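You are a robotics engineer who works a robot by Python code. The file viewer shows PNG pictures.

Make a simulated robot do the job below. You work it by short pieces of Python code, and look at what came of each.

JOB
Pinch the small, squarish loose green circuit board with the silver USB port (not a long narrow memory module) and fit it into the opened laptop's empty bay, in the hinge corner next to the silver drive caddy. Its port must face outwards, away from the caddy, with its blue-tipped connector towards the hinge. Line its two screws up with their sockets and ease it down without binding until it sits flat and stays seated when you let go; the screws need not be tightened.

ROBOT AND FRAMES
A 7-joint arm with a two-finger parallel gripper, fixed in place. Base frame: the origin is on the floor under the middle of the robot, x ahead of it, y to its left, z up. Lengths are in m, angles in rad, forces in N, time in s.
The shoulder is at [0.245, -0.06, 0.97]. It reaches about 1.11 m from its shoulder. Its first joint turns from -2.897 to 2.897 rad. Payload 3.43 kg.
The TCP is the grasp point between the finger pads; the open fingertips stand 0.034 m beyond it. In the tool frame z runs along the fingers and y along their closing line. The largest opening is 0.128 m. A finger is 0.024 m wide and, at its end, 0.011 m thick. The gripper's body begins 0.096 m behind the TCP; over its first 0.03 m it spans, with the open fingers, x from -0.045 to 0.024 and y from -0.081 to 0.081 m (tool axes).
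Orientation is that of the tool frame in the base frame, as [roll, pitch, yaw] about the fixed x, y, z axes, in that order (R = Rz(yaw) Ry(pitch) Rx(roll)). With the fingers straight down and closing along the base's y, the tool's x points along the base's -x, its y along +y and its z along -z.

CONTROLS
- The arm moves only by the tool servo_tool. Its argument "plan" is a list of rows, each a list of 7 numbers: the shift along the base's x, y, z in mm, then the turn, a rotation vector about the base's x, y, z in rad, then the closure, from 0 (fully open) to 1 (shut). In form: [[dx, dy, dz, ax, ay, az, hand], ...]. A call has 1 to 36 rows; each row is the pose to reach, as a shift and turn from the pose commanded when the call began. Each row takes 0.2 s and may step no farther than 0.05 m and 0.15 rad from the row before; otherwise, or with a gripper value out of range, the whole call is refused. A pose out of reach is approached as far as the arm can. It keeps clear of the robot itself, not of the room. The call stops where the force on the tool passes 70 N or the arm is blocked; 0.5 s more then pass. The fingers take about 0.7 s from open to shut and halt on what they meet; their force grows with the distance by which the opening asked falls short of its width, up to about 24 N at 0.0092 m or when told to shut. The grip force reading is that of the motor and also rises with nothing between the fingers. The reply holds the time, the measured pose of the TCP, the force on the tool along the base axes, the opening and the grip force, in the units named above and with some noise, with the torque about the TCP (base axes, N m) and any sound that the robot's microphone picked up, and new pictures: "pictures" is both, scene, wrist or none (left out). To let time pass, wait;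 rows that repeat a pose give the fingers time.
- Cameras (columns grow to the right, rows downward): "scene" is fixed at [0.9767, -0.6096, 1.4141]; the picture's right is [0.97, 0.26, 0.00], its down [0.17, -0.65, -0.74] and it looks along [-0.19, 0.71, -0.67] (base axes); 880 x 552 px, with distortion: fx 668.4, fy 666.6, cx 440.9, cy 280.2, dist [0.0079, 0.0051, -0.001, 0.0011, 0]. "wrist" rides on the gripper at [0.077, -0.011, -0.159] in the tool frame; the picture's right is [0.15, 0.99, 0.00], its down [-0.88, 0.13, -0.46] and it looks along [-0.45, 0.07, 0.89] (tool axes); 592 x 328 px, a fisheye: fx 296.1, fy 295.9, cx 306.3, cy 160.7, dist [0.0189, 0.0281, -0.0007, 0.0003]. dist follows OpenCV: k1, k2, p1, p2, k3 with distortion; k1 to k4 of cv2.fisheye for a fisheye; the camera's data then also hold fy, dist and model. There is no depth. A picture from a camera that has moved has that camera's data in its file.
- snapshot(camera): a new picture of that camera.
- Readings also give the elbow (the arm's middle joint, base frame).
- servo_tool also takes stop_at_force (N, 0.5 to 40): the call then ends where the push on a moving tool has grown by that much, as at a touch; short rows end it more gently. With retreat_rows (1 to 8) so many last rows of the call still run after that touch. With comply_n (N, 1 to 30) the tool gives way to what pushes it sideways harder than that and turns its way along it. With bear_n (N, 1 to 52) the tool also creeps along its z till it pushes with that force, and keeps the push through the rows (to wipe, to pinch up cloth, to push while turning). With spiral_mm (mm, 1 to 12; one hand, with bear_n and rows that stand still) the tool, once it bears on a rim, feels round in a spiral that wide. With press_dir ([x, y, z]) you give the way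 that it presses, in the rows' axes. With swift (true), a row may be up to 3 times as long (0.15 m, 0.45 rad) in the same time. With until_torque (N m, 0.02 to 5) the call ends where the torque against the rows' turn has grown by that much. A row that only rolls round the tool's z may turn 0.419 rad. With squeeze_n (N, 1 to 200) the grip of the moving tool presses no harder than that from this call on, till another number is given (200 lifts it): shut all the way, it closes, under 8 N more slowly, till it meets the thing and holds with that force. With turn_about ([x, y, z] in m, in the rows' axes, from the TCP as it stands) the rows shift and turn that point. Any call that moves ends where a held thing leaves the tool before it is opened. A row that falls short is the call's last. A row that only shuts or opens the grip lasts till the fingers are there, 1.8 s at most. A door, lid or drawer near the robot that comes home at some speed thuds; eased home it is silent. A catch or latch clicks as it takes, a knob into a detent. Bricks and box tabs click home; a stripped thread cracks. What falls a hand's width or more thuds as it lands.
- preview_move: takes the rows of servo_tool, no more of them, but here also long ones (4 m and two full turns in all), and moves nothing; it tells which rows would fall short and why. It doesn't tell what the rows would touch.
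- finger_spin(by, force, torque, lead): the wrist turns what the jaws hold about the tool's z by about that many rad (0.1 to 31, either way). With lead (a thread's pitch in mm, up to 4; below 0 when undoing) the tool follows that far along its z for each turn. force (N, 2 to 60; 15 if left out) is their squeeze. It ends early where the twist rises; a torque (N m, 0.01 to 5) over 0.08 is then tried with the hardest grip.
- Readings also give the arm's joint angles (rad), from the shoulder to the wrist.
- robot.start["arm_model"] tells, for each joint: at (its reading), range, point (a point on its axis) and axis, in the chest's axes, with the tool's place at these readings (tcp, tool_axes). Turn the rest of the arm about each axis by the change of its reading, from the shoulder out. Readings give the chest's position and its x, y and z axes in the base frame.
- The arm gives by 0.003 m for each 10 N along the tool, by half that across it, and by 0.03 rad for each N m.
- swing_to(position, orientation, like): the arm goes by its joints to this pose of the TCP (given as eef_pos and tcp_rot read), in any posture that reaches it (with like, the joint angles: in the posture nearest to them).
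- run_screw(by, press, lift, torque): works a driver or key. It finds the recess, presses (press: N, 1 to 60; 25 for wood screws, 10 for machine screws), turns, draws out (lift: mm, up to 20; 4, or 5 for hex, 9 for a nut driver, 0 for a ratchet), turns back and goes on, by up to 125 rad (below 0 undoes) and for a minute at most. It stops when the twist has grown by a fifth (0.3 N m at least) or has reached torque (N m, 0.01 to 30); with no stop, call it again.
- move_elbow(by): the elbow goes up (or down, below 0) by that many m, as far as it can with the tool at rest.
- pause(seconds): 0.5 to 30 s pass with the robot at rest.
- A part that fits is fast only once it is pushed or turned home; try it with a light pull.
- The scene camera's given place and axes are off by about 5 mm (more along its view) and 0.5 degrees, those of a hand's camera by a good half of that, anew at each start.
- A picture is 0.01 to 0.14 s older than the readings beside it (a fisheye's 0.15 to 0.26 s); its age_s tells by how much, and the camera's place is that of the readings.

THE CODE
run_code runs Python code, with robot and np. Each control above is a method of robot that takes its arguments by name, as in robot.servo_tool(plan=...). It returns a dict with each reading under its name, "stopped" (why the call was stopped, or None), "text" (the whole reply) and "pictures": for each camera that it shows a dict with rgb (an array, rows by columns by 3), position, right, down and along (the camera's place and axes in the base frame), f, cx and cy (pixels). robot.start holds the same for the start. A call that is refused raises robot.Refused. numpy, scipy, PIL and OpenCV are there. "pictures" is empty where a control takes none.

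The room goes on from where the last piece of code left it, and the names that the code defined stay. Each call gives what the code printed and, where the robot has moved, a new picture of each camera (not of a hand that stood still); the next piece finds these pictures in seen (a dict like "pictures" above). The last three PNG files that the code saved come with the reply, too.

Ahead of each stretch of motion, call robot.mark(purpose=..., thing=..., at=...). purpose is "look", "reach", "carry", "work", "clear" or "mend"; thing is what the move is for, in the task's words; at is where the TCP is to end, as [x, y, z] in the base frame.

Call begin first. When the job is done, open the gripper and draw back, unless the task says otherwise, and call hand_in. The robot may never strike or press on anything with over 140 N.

Request:
begin()

```text
The code runs in /workdir/runs/start0.
time: 0.0
eef_pos: [0.5596, 0.152, 1.0325]
tcp_rot: [-3.141, -0.001, 3.141]
force: [-0.3, 0.2, -0.1]
torque: [0.01, 0.02, 0.0]
opening: 0.1282
grasp_force: 0.2
joint angles: [-0.667, -0.129, -0.035, 2.145, 0.028, 1.115, 0.607]
elbow: [0.2315, -0.0706, 1.4286]
chest position: [0.258, 0.0, 0.9662]
chest axes: [[0.9999, 0.0, -0.0137], [0.0, 1.0, 0.0], [0.0137, 0.0, 0.9999]]
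at 0 s; pictures: scene, wrist
```

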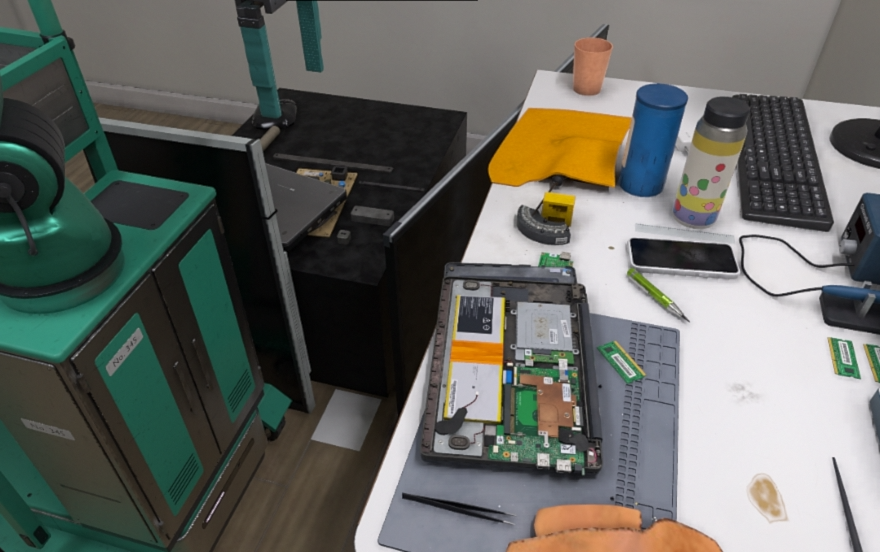

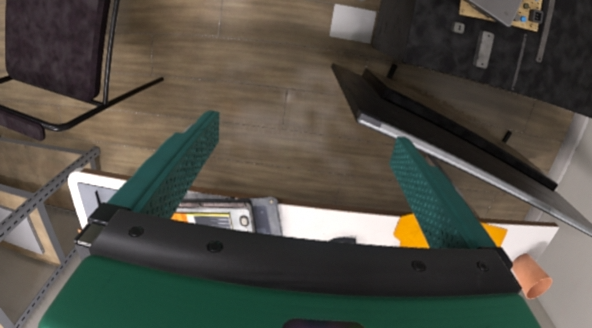

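```python
import cv2, numpy as np
from PIL import Image
print(robot.start.keys())
for k,v in robot.start.items():
    if k not in('pictures',): print(k,v)
P=robot.start['pictures']
for c in P:
    print(c,{k:v for k,v in P[c].items() if k!='rgb'})
def crop(rgb,x0,y0,x1,y1,s,name):
    im=cv2.resize(np.asarray(rgb)[y0:y1,x0:x1],None,fx=s,fy=s,interpolation=cv2.INTER_CUBIC)
    Image.fromarray(im).save(name)
crop(P['scene']['rgb'],480,230,640,370,7,'a.png')
crop(P['scene']['rgb'],400,230,700,500,4,'b.png')
```

```text
dict_keys(['stopped', 'text', 'time', 'eef_pos', 'tcp_rot', 'force', 'torque', 'opening', 'grasp_force', 'joint angles', 'elbow', 'chest position', 'chest axes', 'pictures', 'arm_model'])
stopped None
text time: 0.0
eef_pos: [0.5596, 0.152, 1.0325]
tcp_rot: [-3.141, -0.001, 3.141]
force: [-0.3, 0.2, -0.1]
torque: [0.01, 0.02, 0.0]
opening: 0.1282
grasp_force: 0.2
joint angles: [-0.667, -0.129, -0.035, 2.145, 0.028, 1.115, 0.607]
elbow: [0.2315, -0.0706, 1.4286]
chest position: [0.258, 0.0, 0.9662]
chest axes: [[0.9999, 0.0, -0.0137], [0.0, 1.0, 0.0], [0.0137, 0.0, 0.9999]]
time 0.0
eef_pos [0.5596, 0.152, 1.0325]
tcp_rot [-3.141, -0.001, 3.141]
force [-0.3, 0.2, -0.1]
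torque [0.01, 0.02, 0.0]
opening 0.1282
grasp_force 0.2
joint angles [-0.667, -0.129, -0.035, 2.145, 0.028, 1.115, 0.607]
elbow [0.2315, -0.0706, 1.4286]
chest position [0.258, 0.0, 0.9662]
chest axes [[0.9999, 0.0, -0.0137], [0.0, 1.0, 0.0], [0.0137, 0.0, 0.9999]]
arm_model {'at': [-0.66602, -0.12968, -0.03456, 2.14571, 0.02793, 1.11457, 0.60685], 'range': [[-2.86234, 2.86234], [-1.46608, 2.05949], [-2.56563, 2.56563], [0.03491, 2.56563], [-1.46608, 1.46608], [-2.00713, 2.00713], [-3.00197, 3.00197]], 'point': [[-0.0112, -0.06, -0.1465], [-0.0133, -0.06, 0.0035], [-0.029, -0.0709, 0.1388], [-0.0327, -0.0722, 0.4606], [0.2143, 0.1082, 0.3643], [0.2789, 0.1523, 0.3281], [0.2808, 0.1523, 0.2581]], 'axis': [[0.0137, 0.0, -0.9999], [-0.6178, 0.7863, -0.0084], [-0.1152, -0.0799, 0.9901], [-0.5906, 0.807, -0.0036], [-0.3376, -0.2511, -0.9072], [-0.5698, 0.8216, -0.0154], [0.0269, 0.0, -0.9996]], 'slides': [False, False, False, False, False, False, False], 'tcp': [0.2857, 0.1523, 0.0772], 'tool_axes': [[-0.9996, 0.0003, -0.0269], [0.0003, 1.0, 0.0], [0.0269, 0.0, -0.9996]]}
scene {'position': array([ 0.9767, -0.6096,  1.4141]), 'right': array([0.9664, 0.257 , 0.    ]), 'down': array([ 0.1729, -0.6502, -0.7398]), 'along': array([-0.1901,  0.715 , -0.6728]), 'f': 668.4, 'cx': 440.9, 'cy': 280.2, 'fy': 666.6, 'dist': array([ 0.0079,  0.0051, -0.001 ,  0.0011,  0.    ]), 'model': 'radial', 'age_s': 0.036}
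wrist {'position': array([0.4812, 0.1412, 1.1905]), 'right': array([-1.459e-01,  9.893e-01,  3.000e-04]), 'down': array([0.8805, 0.1296, 0.4561]), 'along': array([ 0.4512,  0.0668, -0.8899]), 'f': 296.1, 'cx': 306.3, 'cy': 160.7, 'fy': 295.9, 'dist': array([ 0.0189,  0.0281, -0.0007,  0.0003]), 'model': 'fisheye', 'age_s': 0.205}
at 0 s; pictures: a.png, b.png
```

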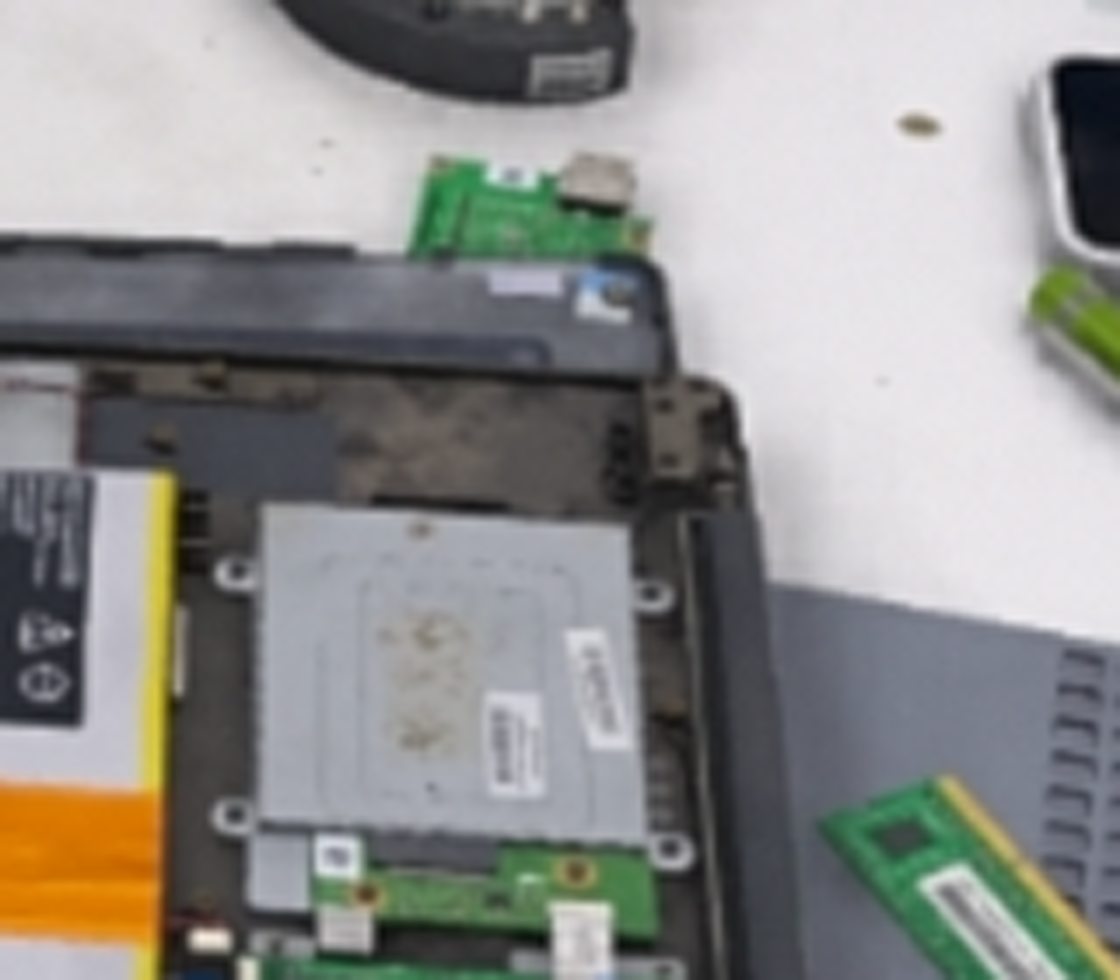

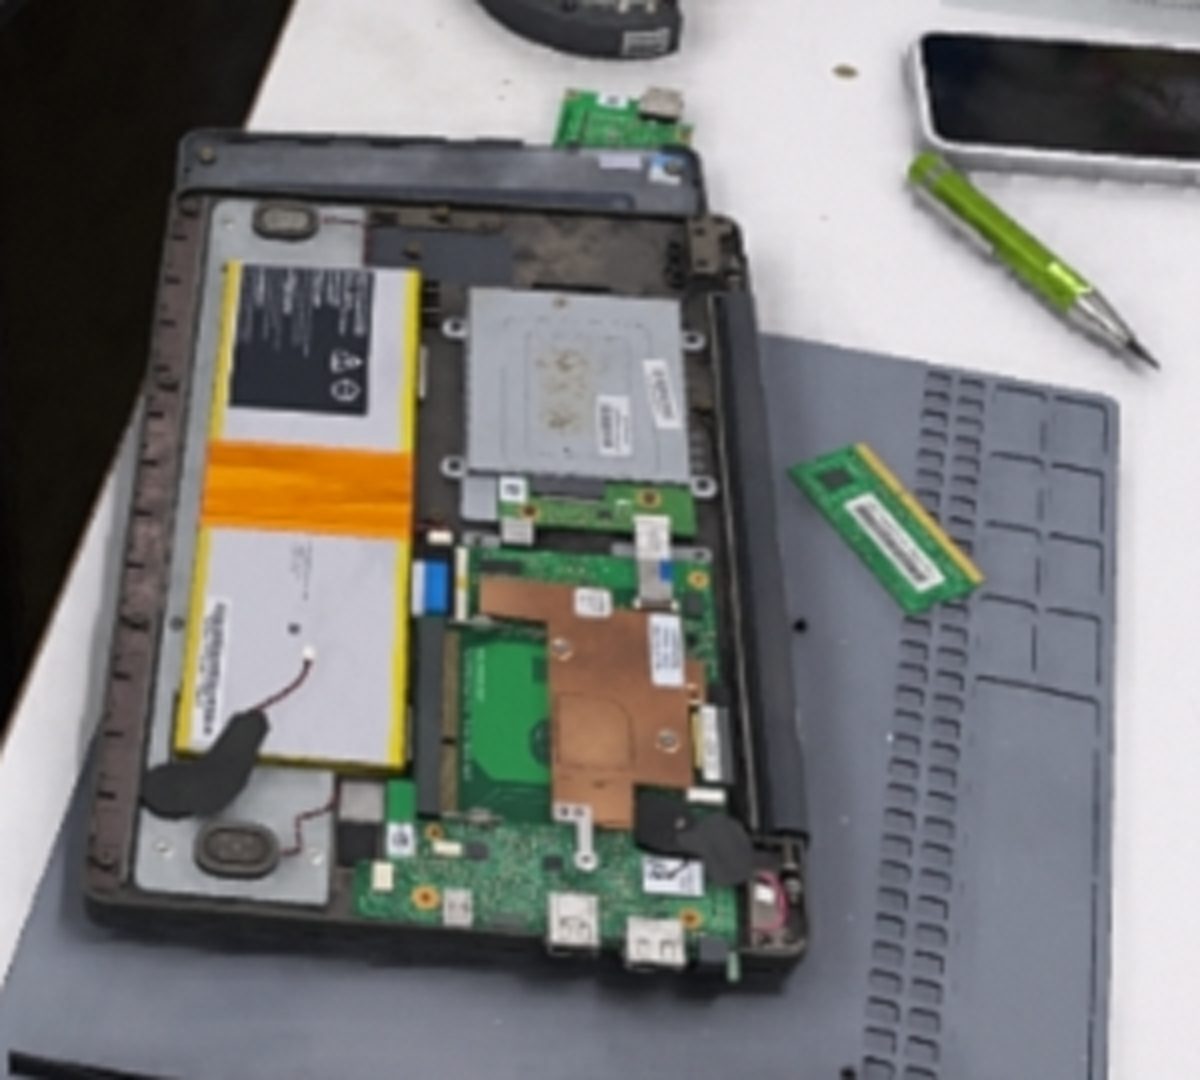

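```python
from scipy.spatial.transform import Rotation as Rot
from scipy.optimize import least_squares
np.set_printoptions(precision=4,suppress=True)
def KD(c):
    return np.array([[c['f'],0,c['cx']],[0,c.get('fy',c['f']),c['cy']],[0,0,1.]]),np.array(c['dist'],float)
def RC(c): return np.array([c['right'],c['down'],c['along']],float).T
def ray(c,uv):
    K,D=KD(c); p=np.array(uv,float).reshape(-1,1,2)
    n=(cv2.fisheye.undistortPoints(p,K,D) if c['model']=='fisheye' else cv2.undistortPoints(p,K,D)).reshape(-1,2)
    d=np.c_[n,np.ones(len(n))]@RC(c).T
    d/=np.linalg.norm(d,axis=1,keepdims=True)
    return d[0] if np.ndim(uv)==1 else d
def proj(c,X):
    K,D=KD(c); Y=(np.array(X,float).reshape(-1,3)-c['position'])@RC(c)
    if c['model']=='fisheye':
        r=np.hypot(Y[:,0],Y[:,1]); th=np.arctan2(r,Y[:,2])
        td=th*(1+D[0]*th**2+D[1]*th**4+D[2]*th**6+D[3]*th**8)
        uv=np.c_[K[0,0]*td*Y[:,0]/(r+1e-12)+K[0,2],K[1,1]*td*Y[:,1]/(r+1e-12)+K[1,2]]
    else:
        x=Y[:,0]/Y[:,2]; y=Y[:,1]/Y[:,2]; r2=x*x+y*y
        k=1+D[0]*r2+D[1]*r2**2+D[4]*r2**3
        uv=np.c_[K[0,0]*(x*k+2*D[2]*x*y+D[3]*(r2+2*x*x))+K[0,2],K[1,1]*(y*k+D[2]*(r2+2*y*y)+2*D[3]*x*y)+K[1,2]]
    return uv[0] if np.ndim(X)==1 else uv
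def onz(c,uv,z):
    d=ray(c,uv); p=np.array(c['position'])
    return p+d*((z-p[2])/d[...,2])[...,None]
def tri(obs):
    A=np.zeros((3,3));b=np.zeros(3)
    for c,uv in obs:
        d=ray(c,uv);M=np.eye(3)-np.outer(d,d);A+=M;b+=M@c['position']
    X=np.linalg.solve(A,b)
    return X,[np.round(proj(c,X)-uv,2) for c,uv in obs]
def ortho(c,x0,x1,y0,y1,z,res,name=None,grid=None):
    # picture: columns +x, rows -y
    xs=np.arange(x0,x1,res);ys=np.arange(y1,y0,-res)
    X,Y=np.meshgrid(xs,ys)
    uv=proj(c,np.c_[X.ravel(),Y.ravel(),np.full(X.size,z)]).astype(np.float32)
    im=cv2.remap(np.asarray(c['rgb']),uv[:,0].reshape(X.shape),uv[:,1].reshape(X.shape),cv2.INTER_CUBIC)
    im=np.clip(im,0,255).astype(np.uint8)
    if grid:
        for x in np.arange(np.ceil(x0/grid)*grid,x1,grid):
            u=int(round((x-x0)/res));cv2.line(im,(u,0),(u,12),(255,0,0),1);cv2.putText(im,'%.3f'%x,(u-20,25),0,0.4,(255,0,0),1)
        for y in np.arange(np.ceil(y0/grid)*grid,y1,grid):
            v=int(round((y1-y)/res));cv2.line(im,(0,v),(12,v),(255,0,0),1);cv2.putText(im,'%.3f'%y,(14,v+4),0,0.4,(255,0,0),1)
    if name: Image.fromarray(im).save(name)
    return im
S0=P['scene'];W0=P['wrist']
print(tri([(S0,(538,70)),(W0,(558,226))]))
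print(tri([(S0,(446,264)),(W0,(276,198))]))
print(tri([(S0,(490,178)),(W0,(401,217))]))
crop(W0['rgb'],50,150,330,260,4,'a.png')
crop(W0['rgb'],330,180,592,320,4,'b.png')
```

```text
(array([0.8137, 0.8775, 0.7283]), [array([-0.28,  0.71]), array([0.39, 0.46])])
(array([0.7871, 0.1316, 0.7511]), [array([-0.29,  0.22]), array([0.15, 0.32])])
(array([0.8027, 0.3772, 0.7491]), [array([-0.89,  1.07]), array([0.62, 1.1 ])])
at 0 s; pictures: a.png, b.png
```

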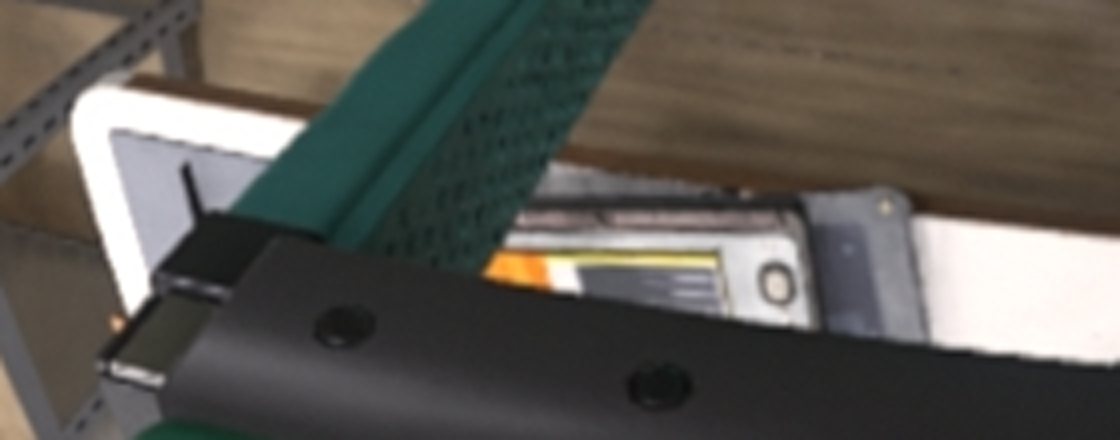

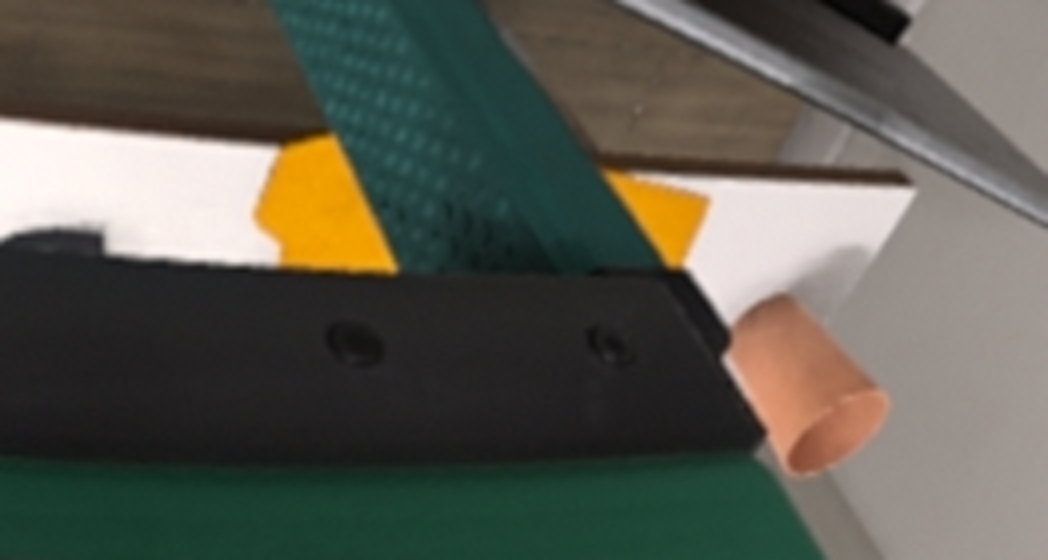

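```python
def snap(cam,n=6):
    ims=[];
    for i in range(n):
        r=robot.snapshot(camera=cam); c=r['pictures'][cam]; ims.append(np.asarray(c['rgb']).astype(np.float32))
    c=dict(c); c['rgbf']=np.mean(ims,0); c['rgb']=np.clip(c['rgbf']+.5,0,255).astype(np.uint8); c['sd']=float(np.std(ims,0).mean())
    return c
r=robot.snapshot(camera='scene'); print(r['text'])
S0=snap('scene',8); print(S0['sd'])
ortho(S0,0.75,1.15,-0.3,0.35,0.745,0.0006,'a.png',0.05);
ortho(S0,0.85,1.05,0.03,0.25,0.745,0.0002,'b.png',0.02);
```

```text
taken
0.693885862827301
at 0 s; pictures: a.png, b.png
```

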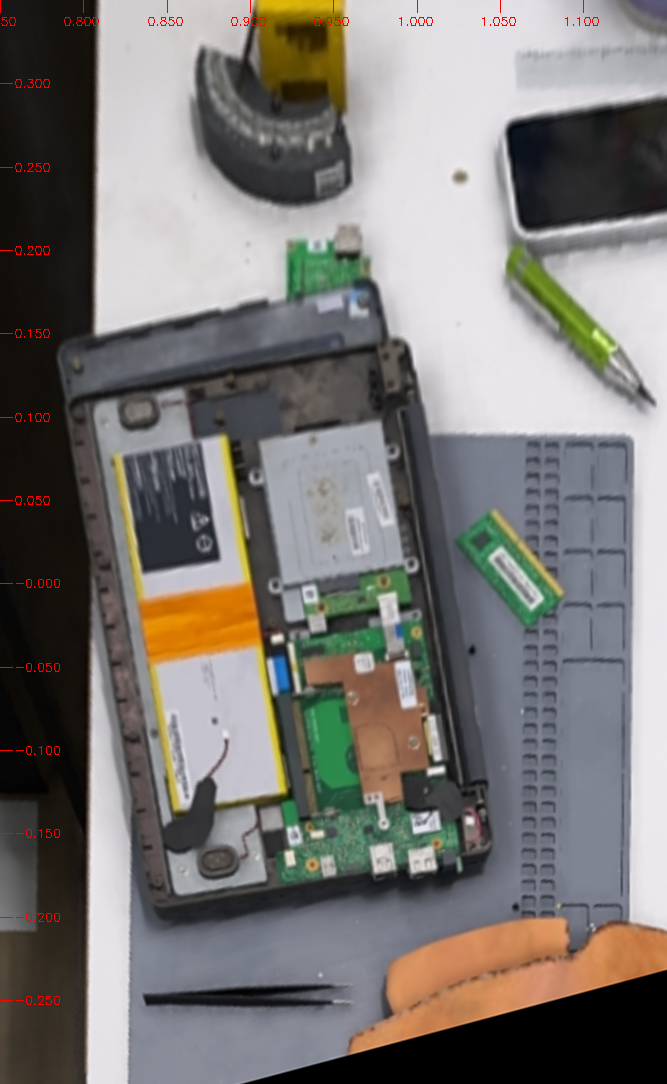

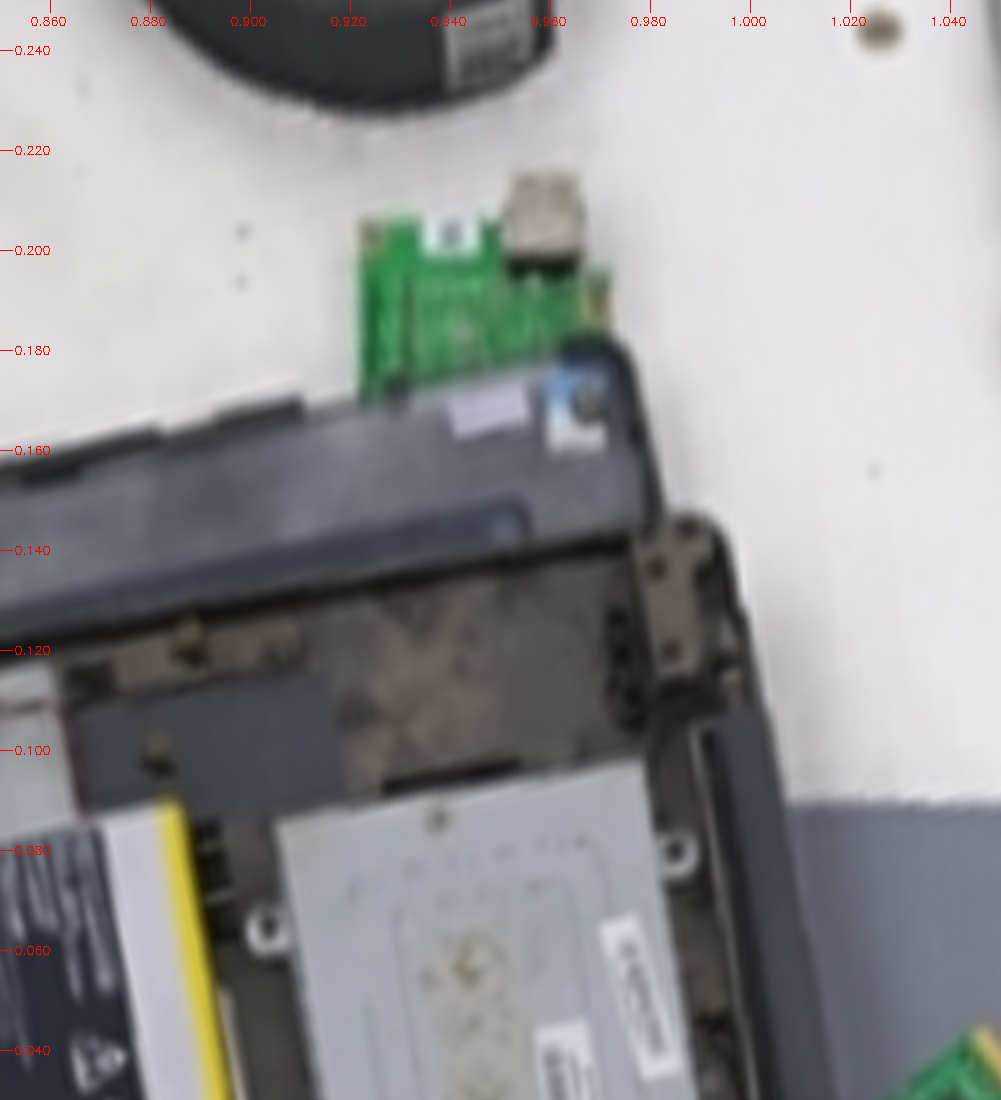

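```python
print(tri([(S0,(255,142)),(W0,(360,118))]))
def Rof(r): return Rot.from_euler('xyz',r['tcp_rot'])
def Rdown(yaw): return Rot.from_euler('z',yaw)*Rot.from_matrix(np.diag([-1.,1,-1]))
cmd={'p':np.array(robot.start['eef_pos'],float),'R':Rof(robot.start),'h':0.0}
log=[]
def rows_to(p,R=None,h=None,n=None,v=0.035,w=0.11,smooth=True,hold=0):
    p=np.array(p,float);R=cmd['R'] if R is None else R;h=cmd['h'] if h is None else h
    d=p-cmd['p'];rv=(R*cmd['R'].inv()).as_rotvec()
    if n is None: n=max(2,int(np.ceil(max(np.linalg.norm(d)/v,np.linalg.norm(rv)/w)*(1.5 if smooth else 1))))
    rows=[]
    for i in range(1,n+1):
        t=i/n;s=t*t*(3-2*t) if smooth else t
        rows.append([*(d*s*1000),*(rv*s),cmd['h']+(h-cmd['h'])*s])
    rows+= [rows[-1]]*hold
    return [[float(x) for x in q] for q in rows],p,R,h
def go(p,R=None,h=None,n=None,v=0.035,w=0.11,smooth=True,hold=0,**kw):
    rows,p,R,h=rows_to(p,R,h,n,v,w,smooth,hold)
    r=robot.servo_tool(plan=rows,**kw)
    if r['stopped']: cmd.update(p=np.array(r['eef_pos'],float),R=R,h=h)
    else: cmd.update(p=p,R=R,h=h)
    log.append(r);print(r['text']);return r
tgt=[0.925,0.16,0.875]
print(robot.preview_move(plan=rows_to(tgt,Rdown(0))[0])['text'])
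robot.mark(purpose='reach',thing='small green circuit board with the USB port',at=tgt)
r1=go(tgt,Rdown(0),v=0.045)
W1=snap('wrist',8);S1=snap('scene',6)
print({k:v for k,v in W1.items() if 'rgb' not in k})
crop(W1['rgb'],200,60,420,200,5,'a.png')
ortho(W1,0.85,1.05,0.03,0.25,0.745,0.0002,'b.png',0.02);
```

```text
(array([0.5281, 0.1713, 0.9281]), [array([ 25.46, -17.09]), array([-28.05, -40.86])])
every row is in reach
time: 4.0
eef_pos: [0.9224, 0.161, 0.876]
tcp_rot: [-3.141, -0.003, 3.141]
force: [-0.8, 0.8, -0.2]
torque: [0.02, 0.01, 0.02]
opening: 0.1282
grasp_force: 0.1
joint angles: [-0.374, 0.693, -0.112, 1.374, -0.141, 1.063, 0.412]
elbow: [0.5441, 0.0548, 1.2952]
joints allow a turn about the tool's z of: [3.491, -4.189]
chest position: [0.2578, 0.0, 0.9661]
chest axes: [[0.9999, 0.0, -0.0138], [0.0, 1.0, 0.0], [0.0138, 0.0, 0.9999]]
{'position': array([0.8442, 0.1479, 1.0341]), 'right': array([-0.1455,  0.9893,  0.0014]), 'down': array([0.8815, 0.1291, 0.4543]), 'along': array([ 0.4493,  0.0673, -0.8909]), 'f': 296.1, 'cx': 306.3, 'cy': 160.7, 'fy': 295.9, 'dist': array([ 0.0189,  0.0281, -0.0007,  0.0003]), 'model': 'fisheye', 'age_s': 0.207, 'sd': 5.379363536834717}
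at 4 s; pictures: scene, wrist, a.png, b.png
```

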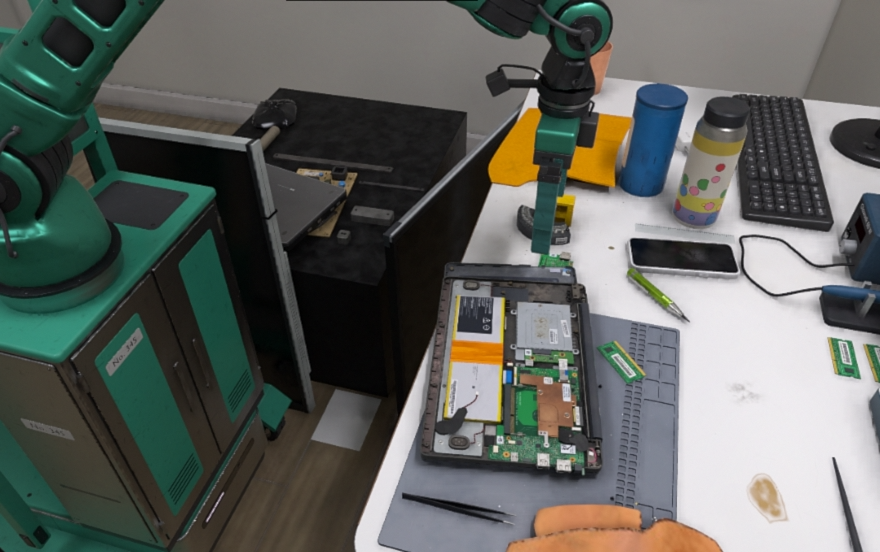

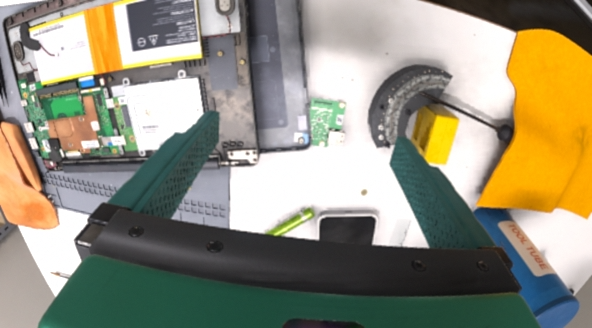

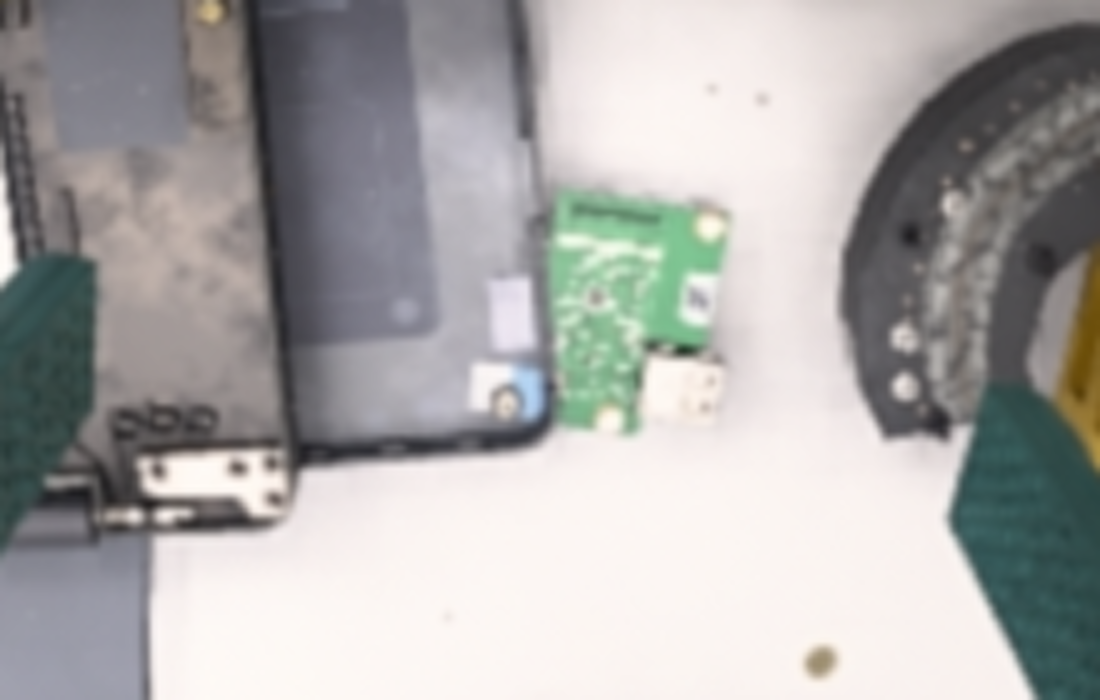

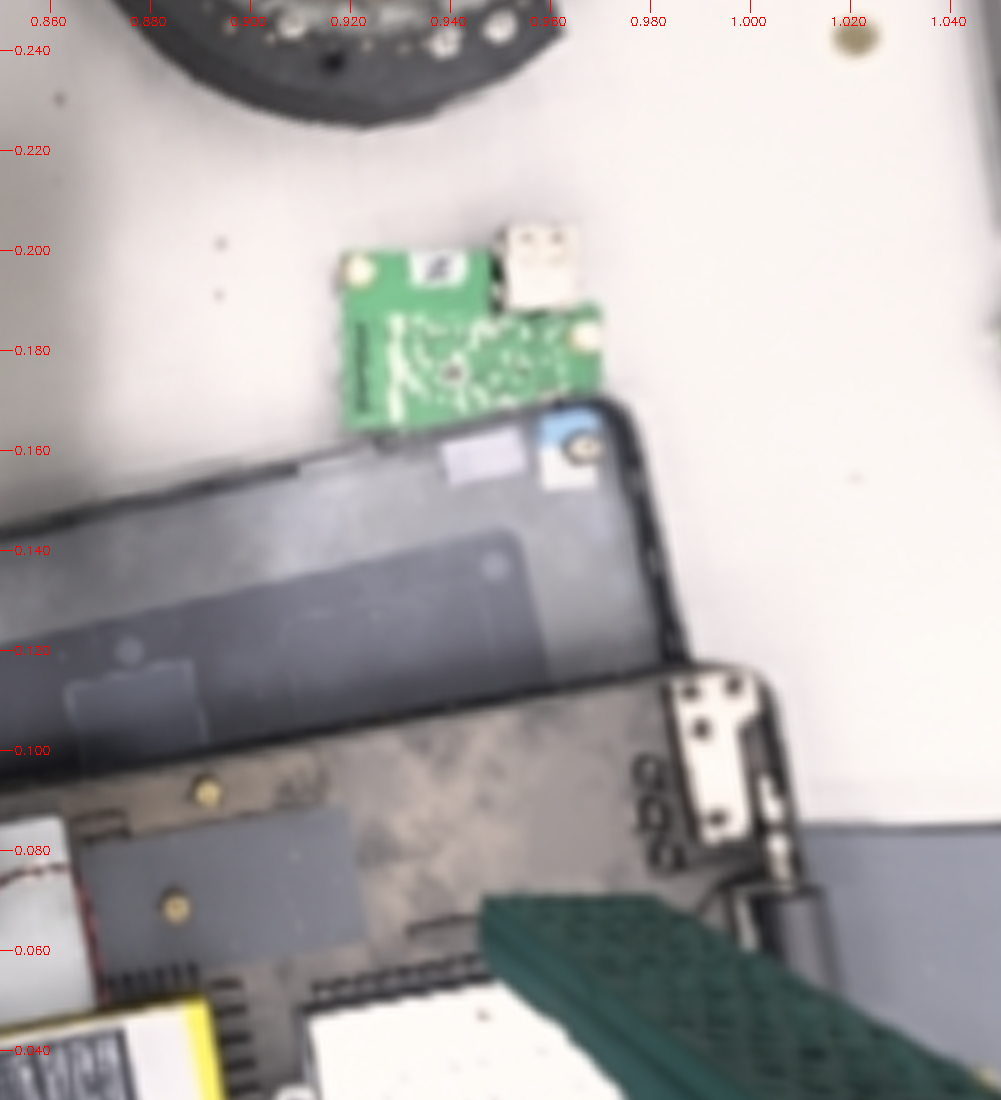

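```python
ims=[robot.snapshot(camera='wrist')['pictures']['wrist'] for i in range(6)]
print([ (round(float(np.mean(c['rgb'])),1),c['age_s'],c['position']) for c in ims])
W1=snap('wrist',16);print(W1['sd'])
def o2(c,x,y,z=0.745): return proj(c,np.array([x,y,z]))
def px2(u,v): return 0.85+u*0.0002,0.25-v*0.0002
pairs={'spot':((878,31),(856,37)),'dot1':((242,232),(221,243)),'dot2':((240,282),(219,294)),'dot3':((874,471),(856,478)),
'padA':((372,235),(359,271)),'padB':((597,300),(586,337)),'label':((451,234),(439,268)),'usbFL':((512,175),(508,226)),
'sock1':((191,632),(207,792)),'sock2':((158,745),(176,908)),'hingehole':((657,567),(691,692)),'hingehole2':((671,650),(717,818)),'caddyc':((277,823),(305,1017)),'caddyhole':((438,819),(484,1016)),
'covscrew':((588,398),(583,447)),'covlabel':((489,411),(483,456)),'blueW':((576,437),(566,478)),'chip':((464,336),(453,372))}
for k,(a,b) in pairs.items():
    print(k,tri([(S0,o2(S0,*px2(*a))),(W1,o2(W1,*px2(*b)))]))
crop(W1['rgb'],285,85,360,160,13,'a.png')
crop(W1['rgb'],190,25,275,175,7,'b.png')
crop(S0['rgb'],490,245,595,315,11,'c.png')
```

```text
[(129.5, 0.207, array([0.8442, 0.1479, 1.0341])), (129.4, 0.207, array([0.8442, 0.1479, 1.0341])), (130.8, 0.207, array([0.8442, 0.1479, 1.0341])), (125.7, 0.207, array([0.8442, 0.1479, 1.0341])), (135.2, 0.207, array([0.8442, 0.1479, 1.0341])), (125.9, 0.207, array([0.8442, 0.1479, 1.0341]))]
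4.166080474853516
spot (array([1.0244, 0.2443, 0.743 ]), [array([-0.98,  0.65]), array([0.46, 1.47])])
dot1 (array([0.8964, 0.202 , 0.7454]), [array([-1.43,  0.24]), array([0.23, 2.28])])
dot2 (array([0.896 , 0.1918, 0.7456]), [array([-1.46,  0.22]), array([0.23, 2.32])])
dot3 (array([1.0235, 0.1551, 0.7443]), [array([-1.03,  0.52]), array([0.38, 1.43])])
padA (array([0.9228, 0.1958, 0.7497]), [array([-1.42,  0.37]), array([0.33, 2.25])])
padB (array([0.9676, 0.1829, 0.7494]), [array([-1.37,  0.54]), array([0.44, 2.07])])
label (array([0.9386, 0.1965, 0.7493]), [array([-1.34,  0.42]), array([0.37, 2.09])])
usbFL (array([0.9509, 0.2042, 0.7524]), [array([-1.26,  0.48]), array([0.4 , 1.99])])
sock1 (array([0.8895, 0.0967, 0.769 ]), [array([-1.39,  0.07]), array([0.24, 2.2 ])])
sock2 (array([0.8834, 0.0753, 0.7688]), [array([-1.14,  0.01]), array([0.19, 1.78])])
hingehole (array([0.9801, 0.1144, 0.764 ]), [array([-0.88,  0.32]), array([0.28, 1.28])])
hingehole2 (array([0.9825, 0.092 , 0.7695]), [array([-1.12,  0.39]), array([0.36, 1.6 ])])
caddyc (array([0.9066, 0.0565, 0.7722]), [array([-1.33,  0.1 ]), array([0.29, 1.97])])
caddyhole (array([0.9382, 0.0568, 0.7728]), [array([-0.84,  0.14]), array([0.22, 1.21])])
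covscrew (array([0.9659, 0.161 , 0.7517]), [array([-1.32,  0.48]), array([0.41, 1.97])])
covlabel (array([0.9464, 0.1592, 0.7513]), [array([-1.26,  0.37]), array([0.34, 1.91])])
blueW (array([0.9634, 0.155 , 0.7501]), [array([-1.42,  0.49]), array([0.42, 2.11])])
chip (array([0.9412, 0.1759, 0.7496]), [array([-1.34,  0.4 ]), array([0.36, 2.06])])
at 4 s; pictures: a.png, b.png, c.png
```

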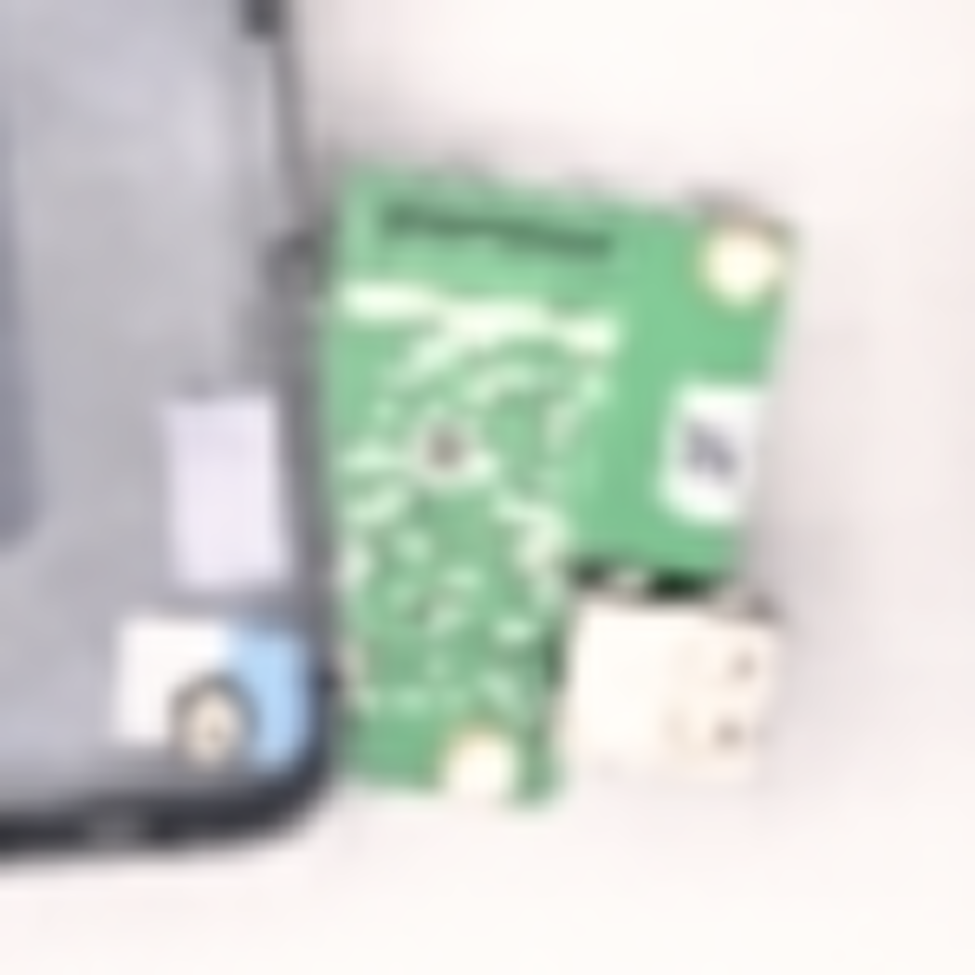

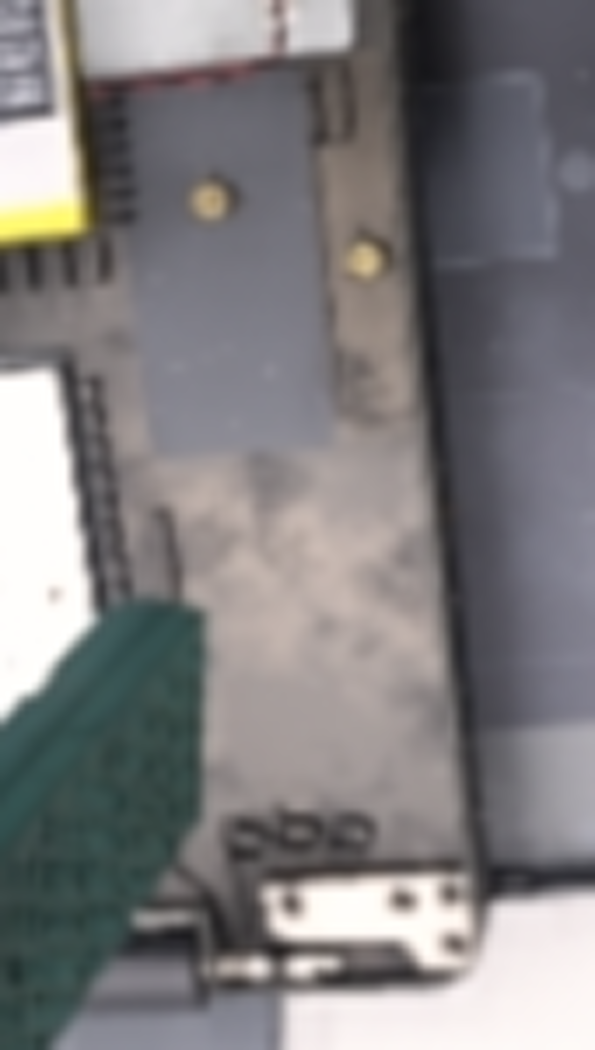

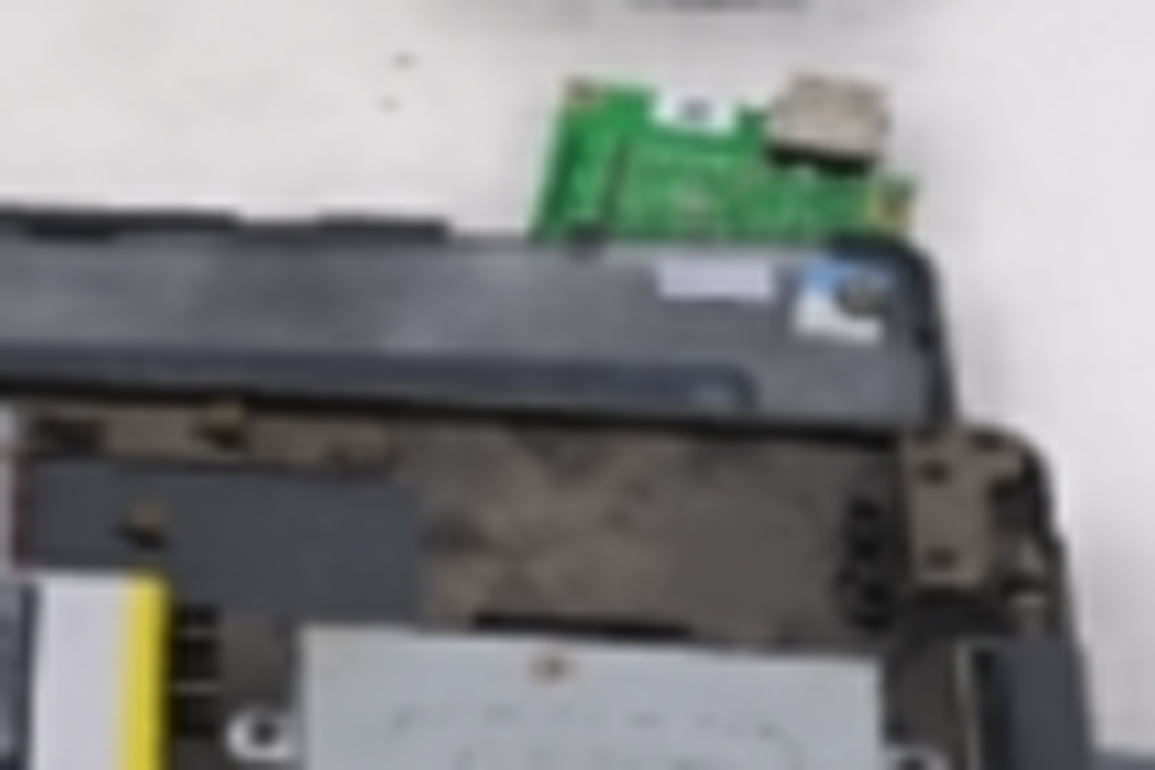

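```python
import time
t=time.time();W1=snap('wrist',40);S1=snap('scene',12);print(time.time()-t)
def sharpen(c,sig=0.8,it=25,up=4):
    im=cv2.resize(c,None,fx=up,fy=up,interpolation=cv2.INTER_LANCZOS4).astype(np.float32).clip(1,None)
    e=im.copy()
    for i in range(it):
        e*=cv2.GaussianBlur(im/(cv2.GaussianBlur(e,(0,0),sig*up)+1e-3),(0,0),sig*up)
    return e
def show(c,x0,y0,x1,y1,s,name,lo=0,hi=255,sig=0.8,it=20):
    e=sharpen(c['rgbf'][y0:y1,x0:x1],sig,it,s)
    Image.fromarray(np.clip((e-lo)/(hi-lo)*255,0,255).astype(np.uint8)).save(name)
show(W1,195,40,270,170,9,'a.png',30,210)
show(S1,495,272,590,312,13,'b.png',10,130,0.6)
show(W1,285,90,355,155,14,'c.png',60,270)
```

```text
27.165100812911987
at 4 s; pictures: a.png, b.png, c.png
```

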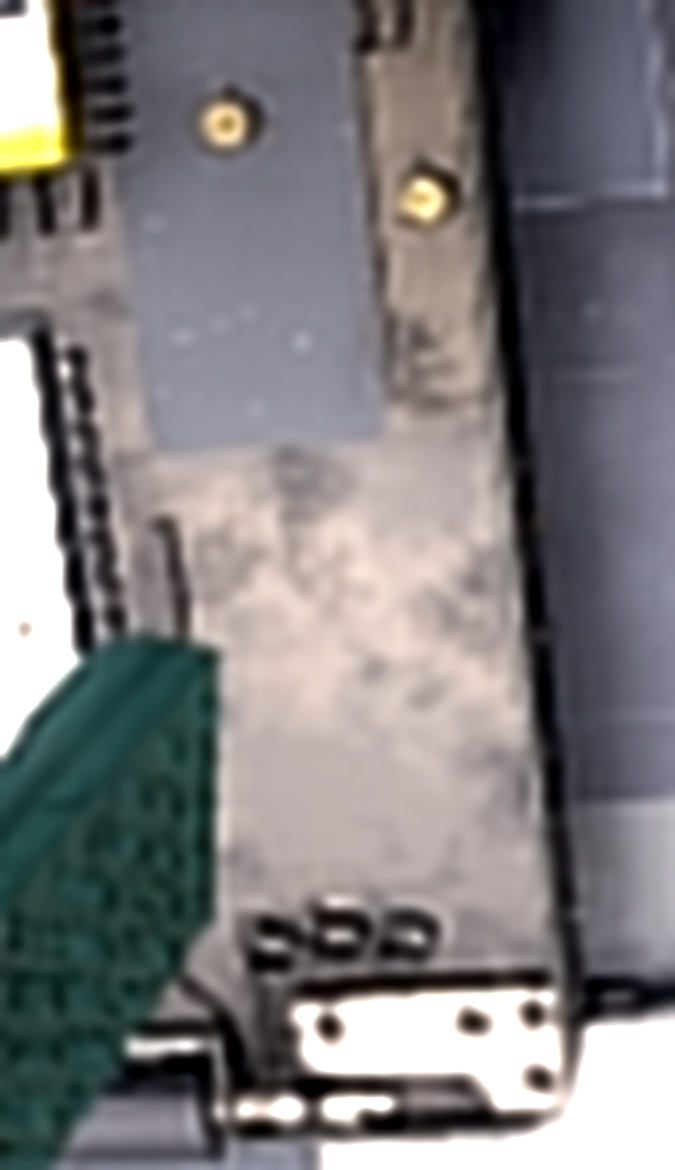

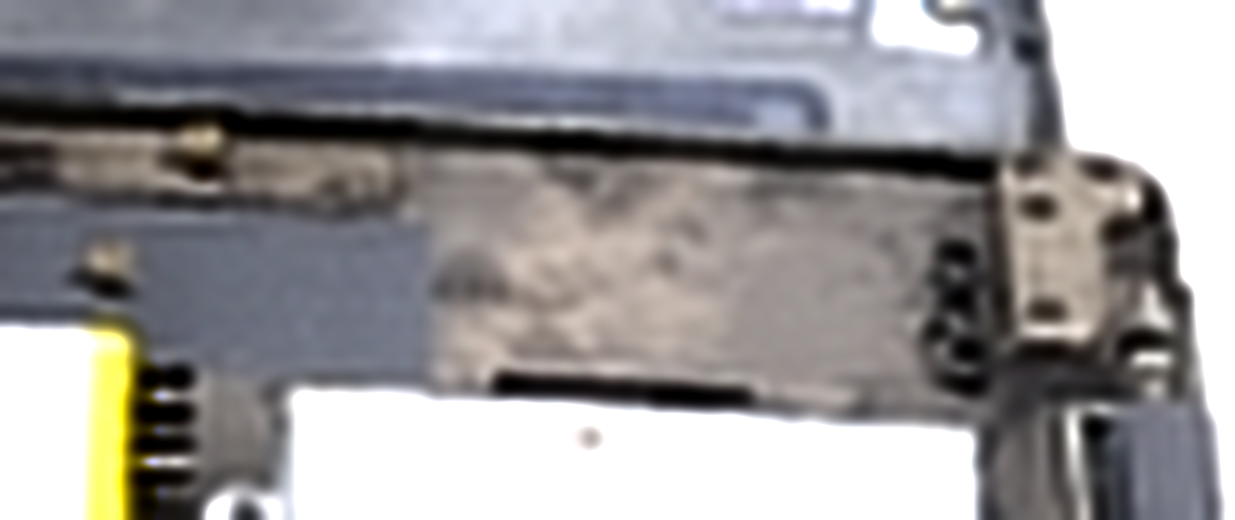

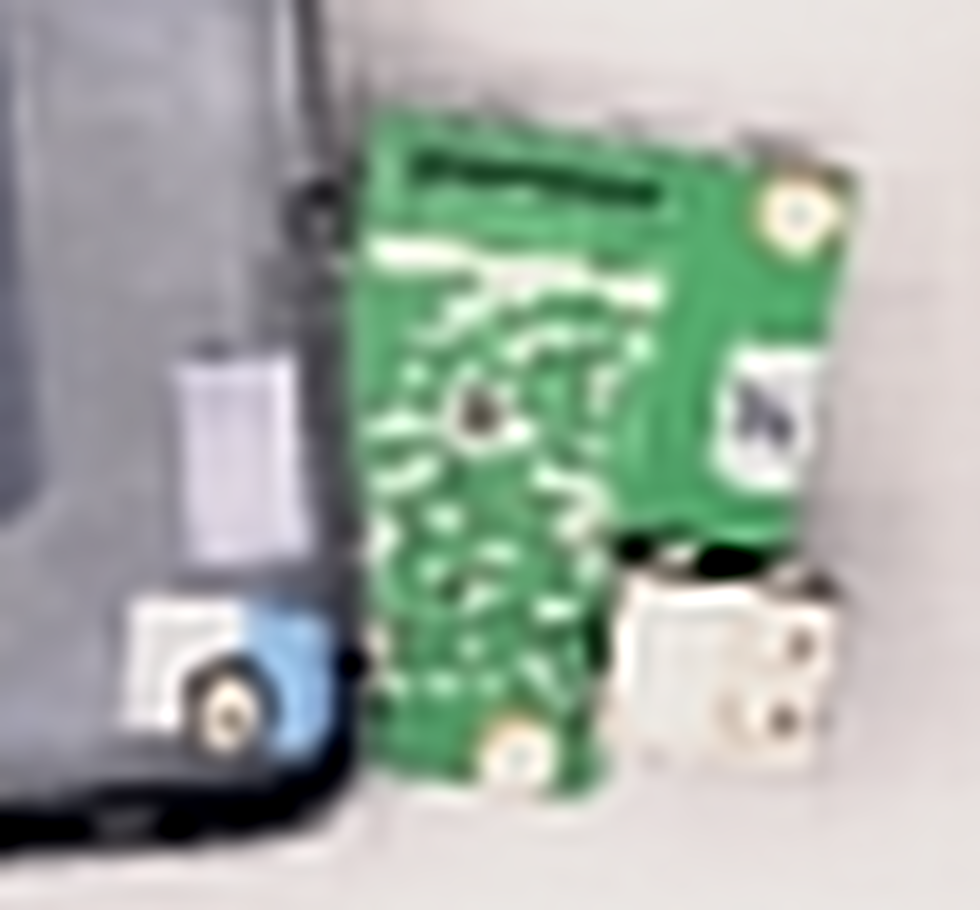

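```python
W1['r']=r1
tgt=[0.946,0.14,0.822]
print(robot.preview_move(plan=rows_to(tgt,Rdown(np.pi/2),0.38)[0])['text'])
robot.mark(purpose='reach',thing='small green circuit board with the USB port',at=tgt)
r2=go(tgt,Rdown(np.pi/2),0.38,w=0.14)
W2=snap('wrist',40);S2=snap('scene',8);W2['r']=r2
print({k:v for k,v in W2.items() if 'rgb' not in k and k!='r'})
show(W2,220,0,360,110,8,'a.png',0,255)
ortho(W2,0.87,1.01,0.045,0.135,0.765,0.000125,'b.png',0.01);
ortho(W2,0.90,0.99,0.14,0.22,0.7495,0.0001,'c.png',0.01);
```

```text
every row is in reach
time: 7.8
eef_pos: [0.9447, 0.1395, 0.8227]
tcp_rot: [-3.14, 0.006, -1.574]
force: [-1.3, -0.4, -0.3]
torque: [0.03, 0.03, 0.01]
opening: 0.0802
grasp_force: 0.1
joint angles: [-0.497, 0.843, -0.52, 1.304, -0.679, 0.932, -0.85]
elbow: [0.574, 0.097, 1.2465]
joints allow a turn about the tool's z of: [5.236, -2.618]
chest position: [0.2578, 0.0, 0.9661]
chest axes: [[0.9999, 0.0, -0.0138], [0.0, 1.0, 0.0], [0.0138, 0.0, 0.9999]]
{'position': array([0.9552, 0.0611, 0.9806]), 'right': array([-0.9899, -0.1416, -0.0017]), 'down': array([-0.1265,  0.8787,  0.4603]), 'along': array([-0.0637,  0.4558, -0.8878]), 'f': 296.1, 'cx': 306.3, 'cy': 160.7, 'fy': 295.9, 'dist': array([ 0.0189,  0.0281, -0.0007,  0.0003]), 'model': 'fisheye', 'age_s': 0.202, 'sd': 4.630972862243652}
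at 8 s; pictures: scene, wrist, a.png, b.png, c.png
```

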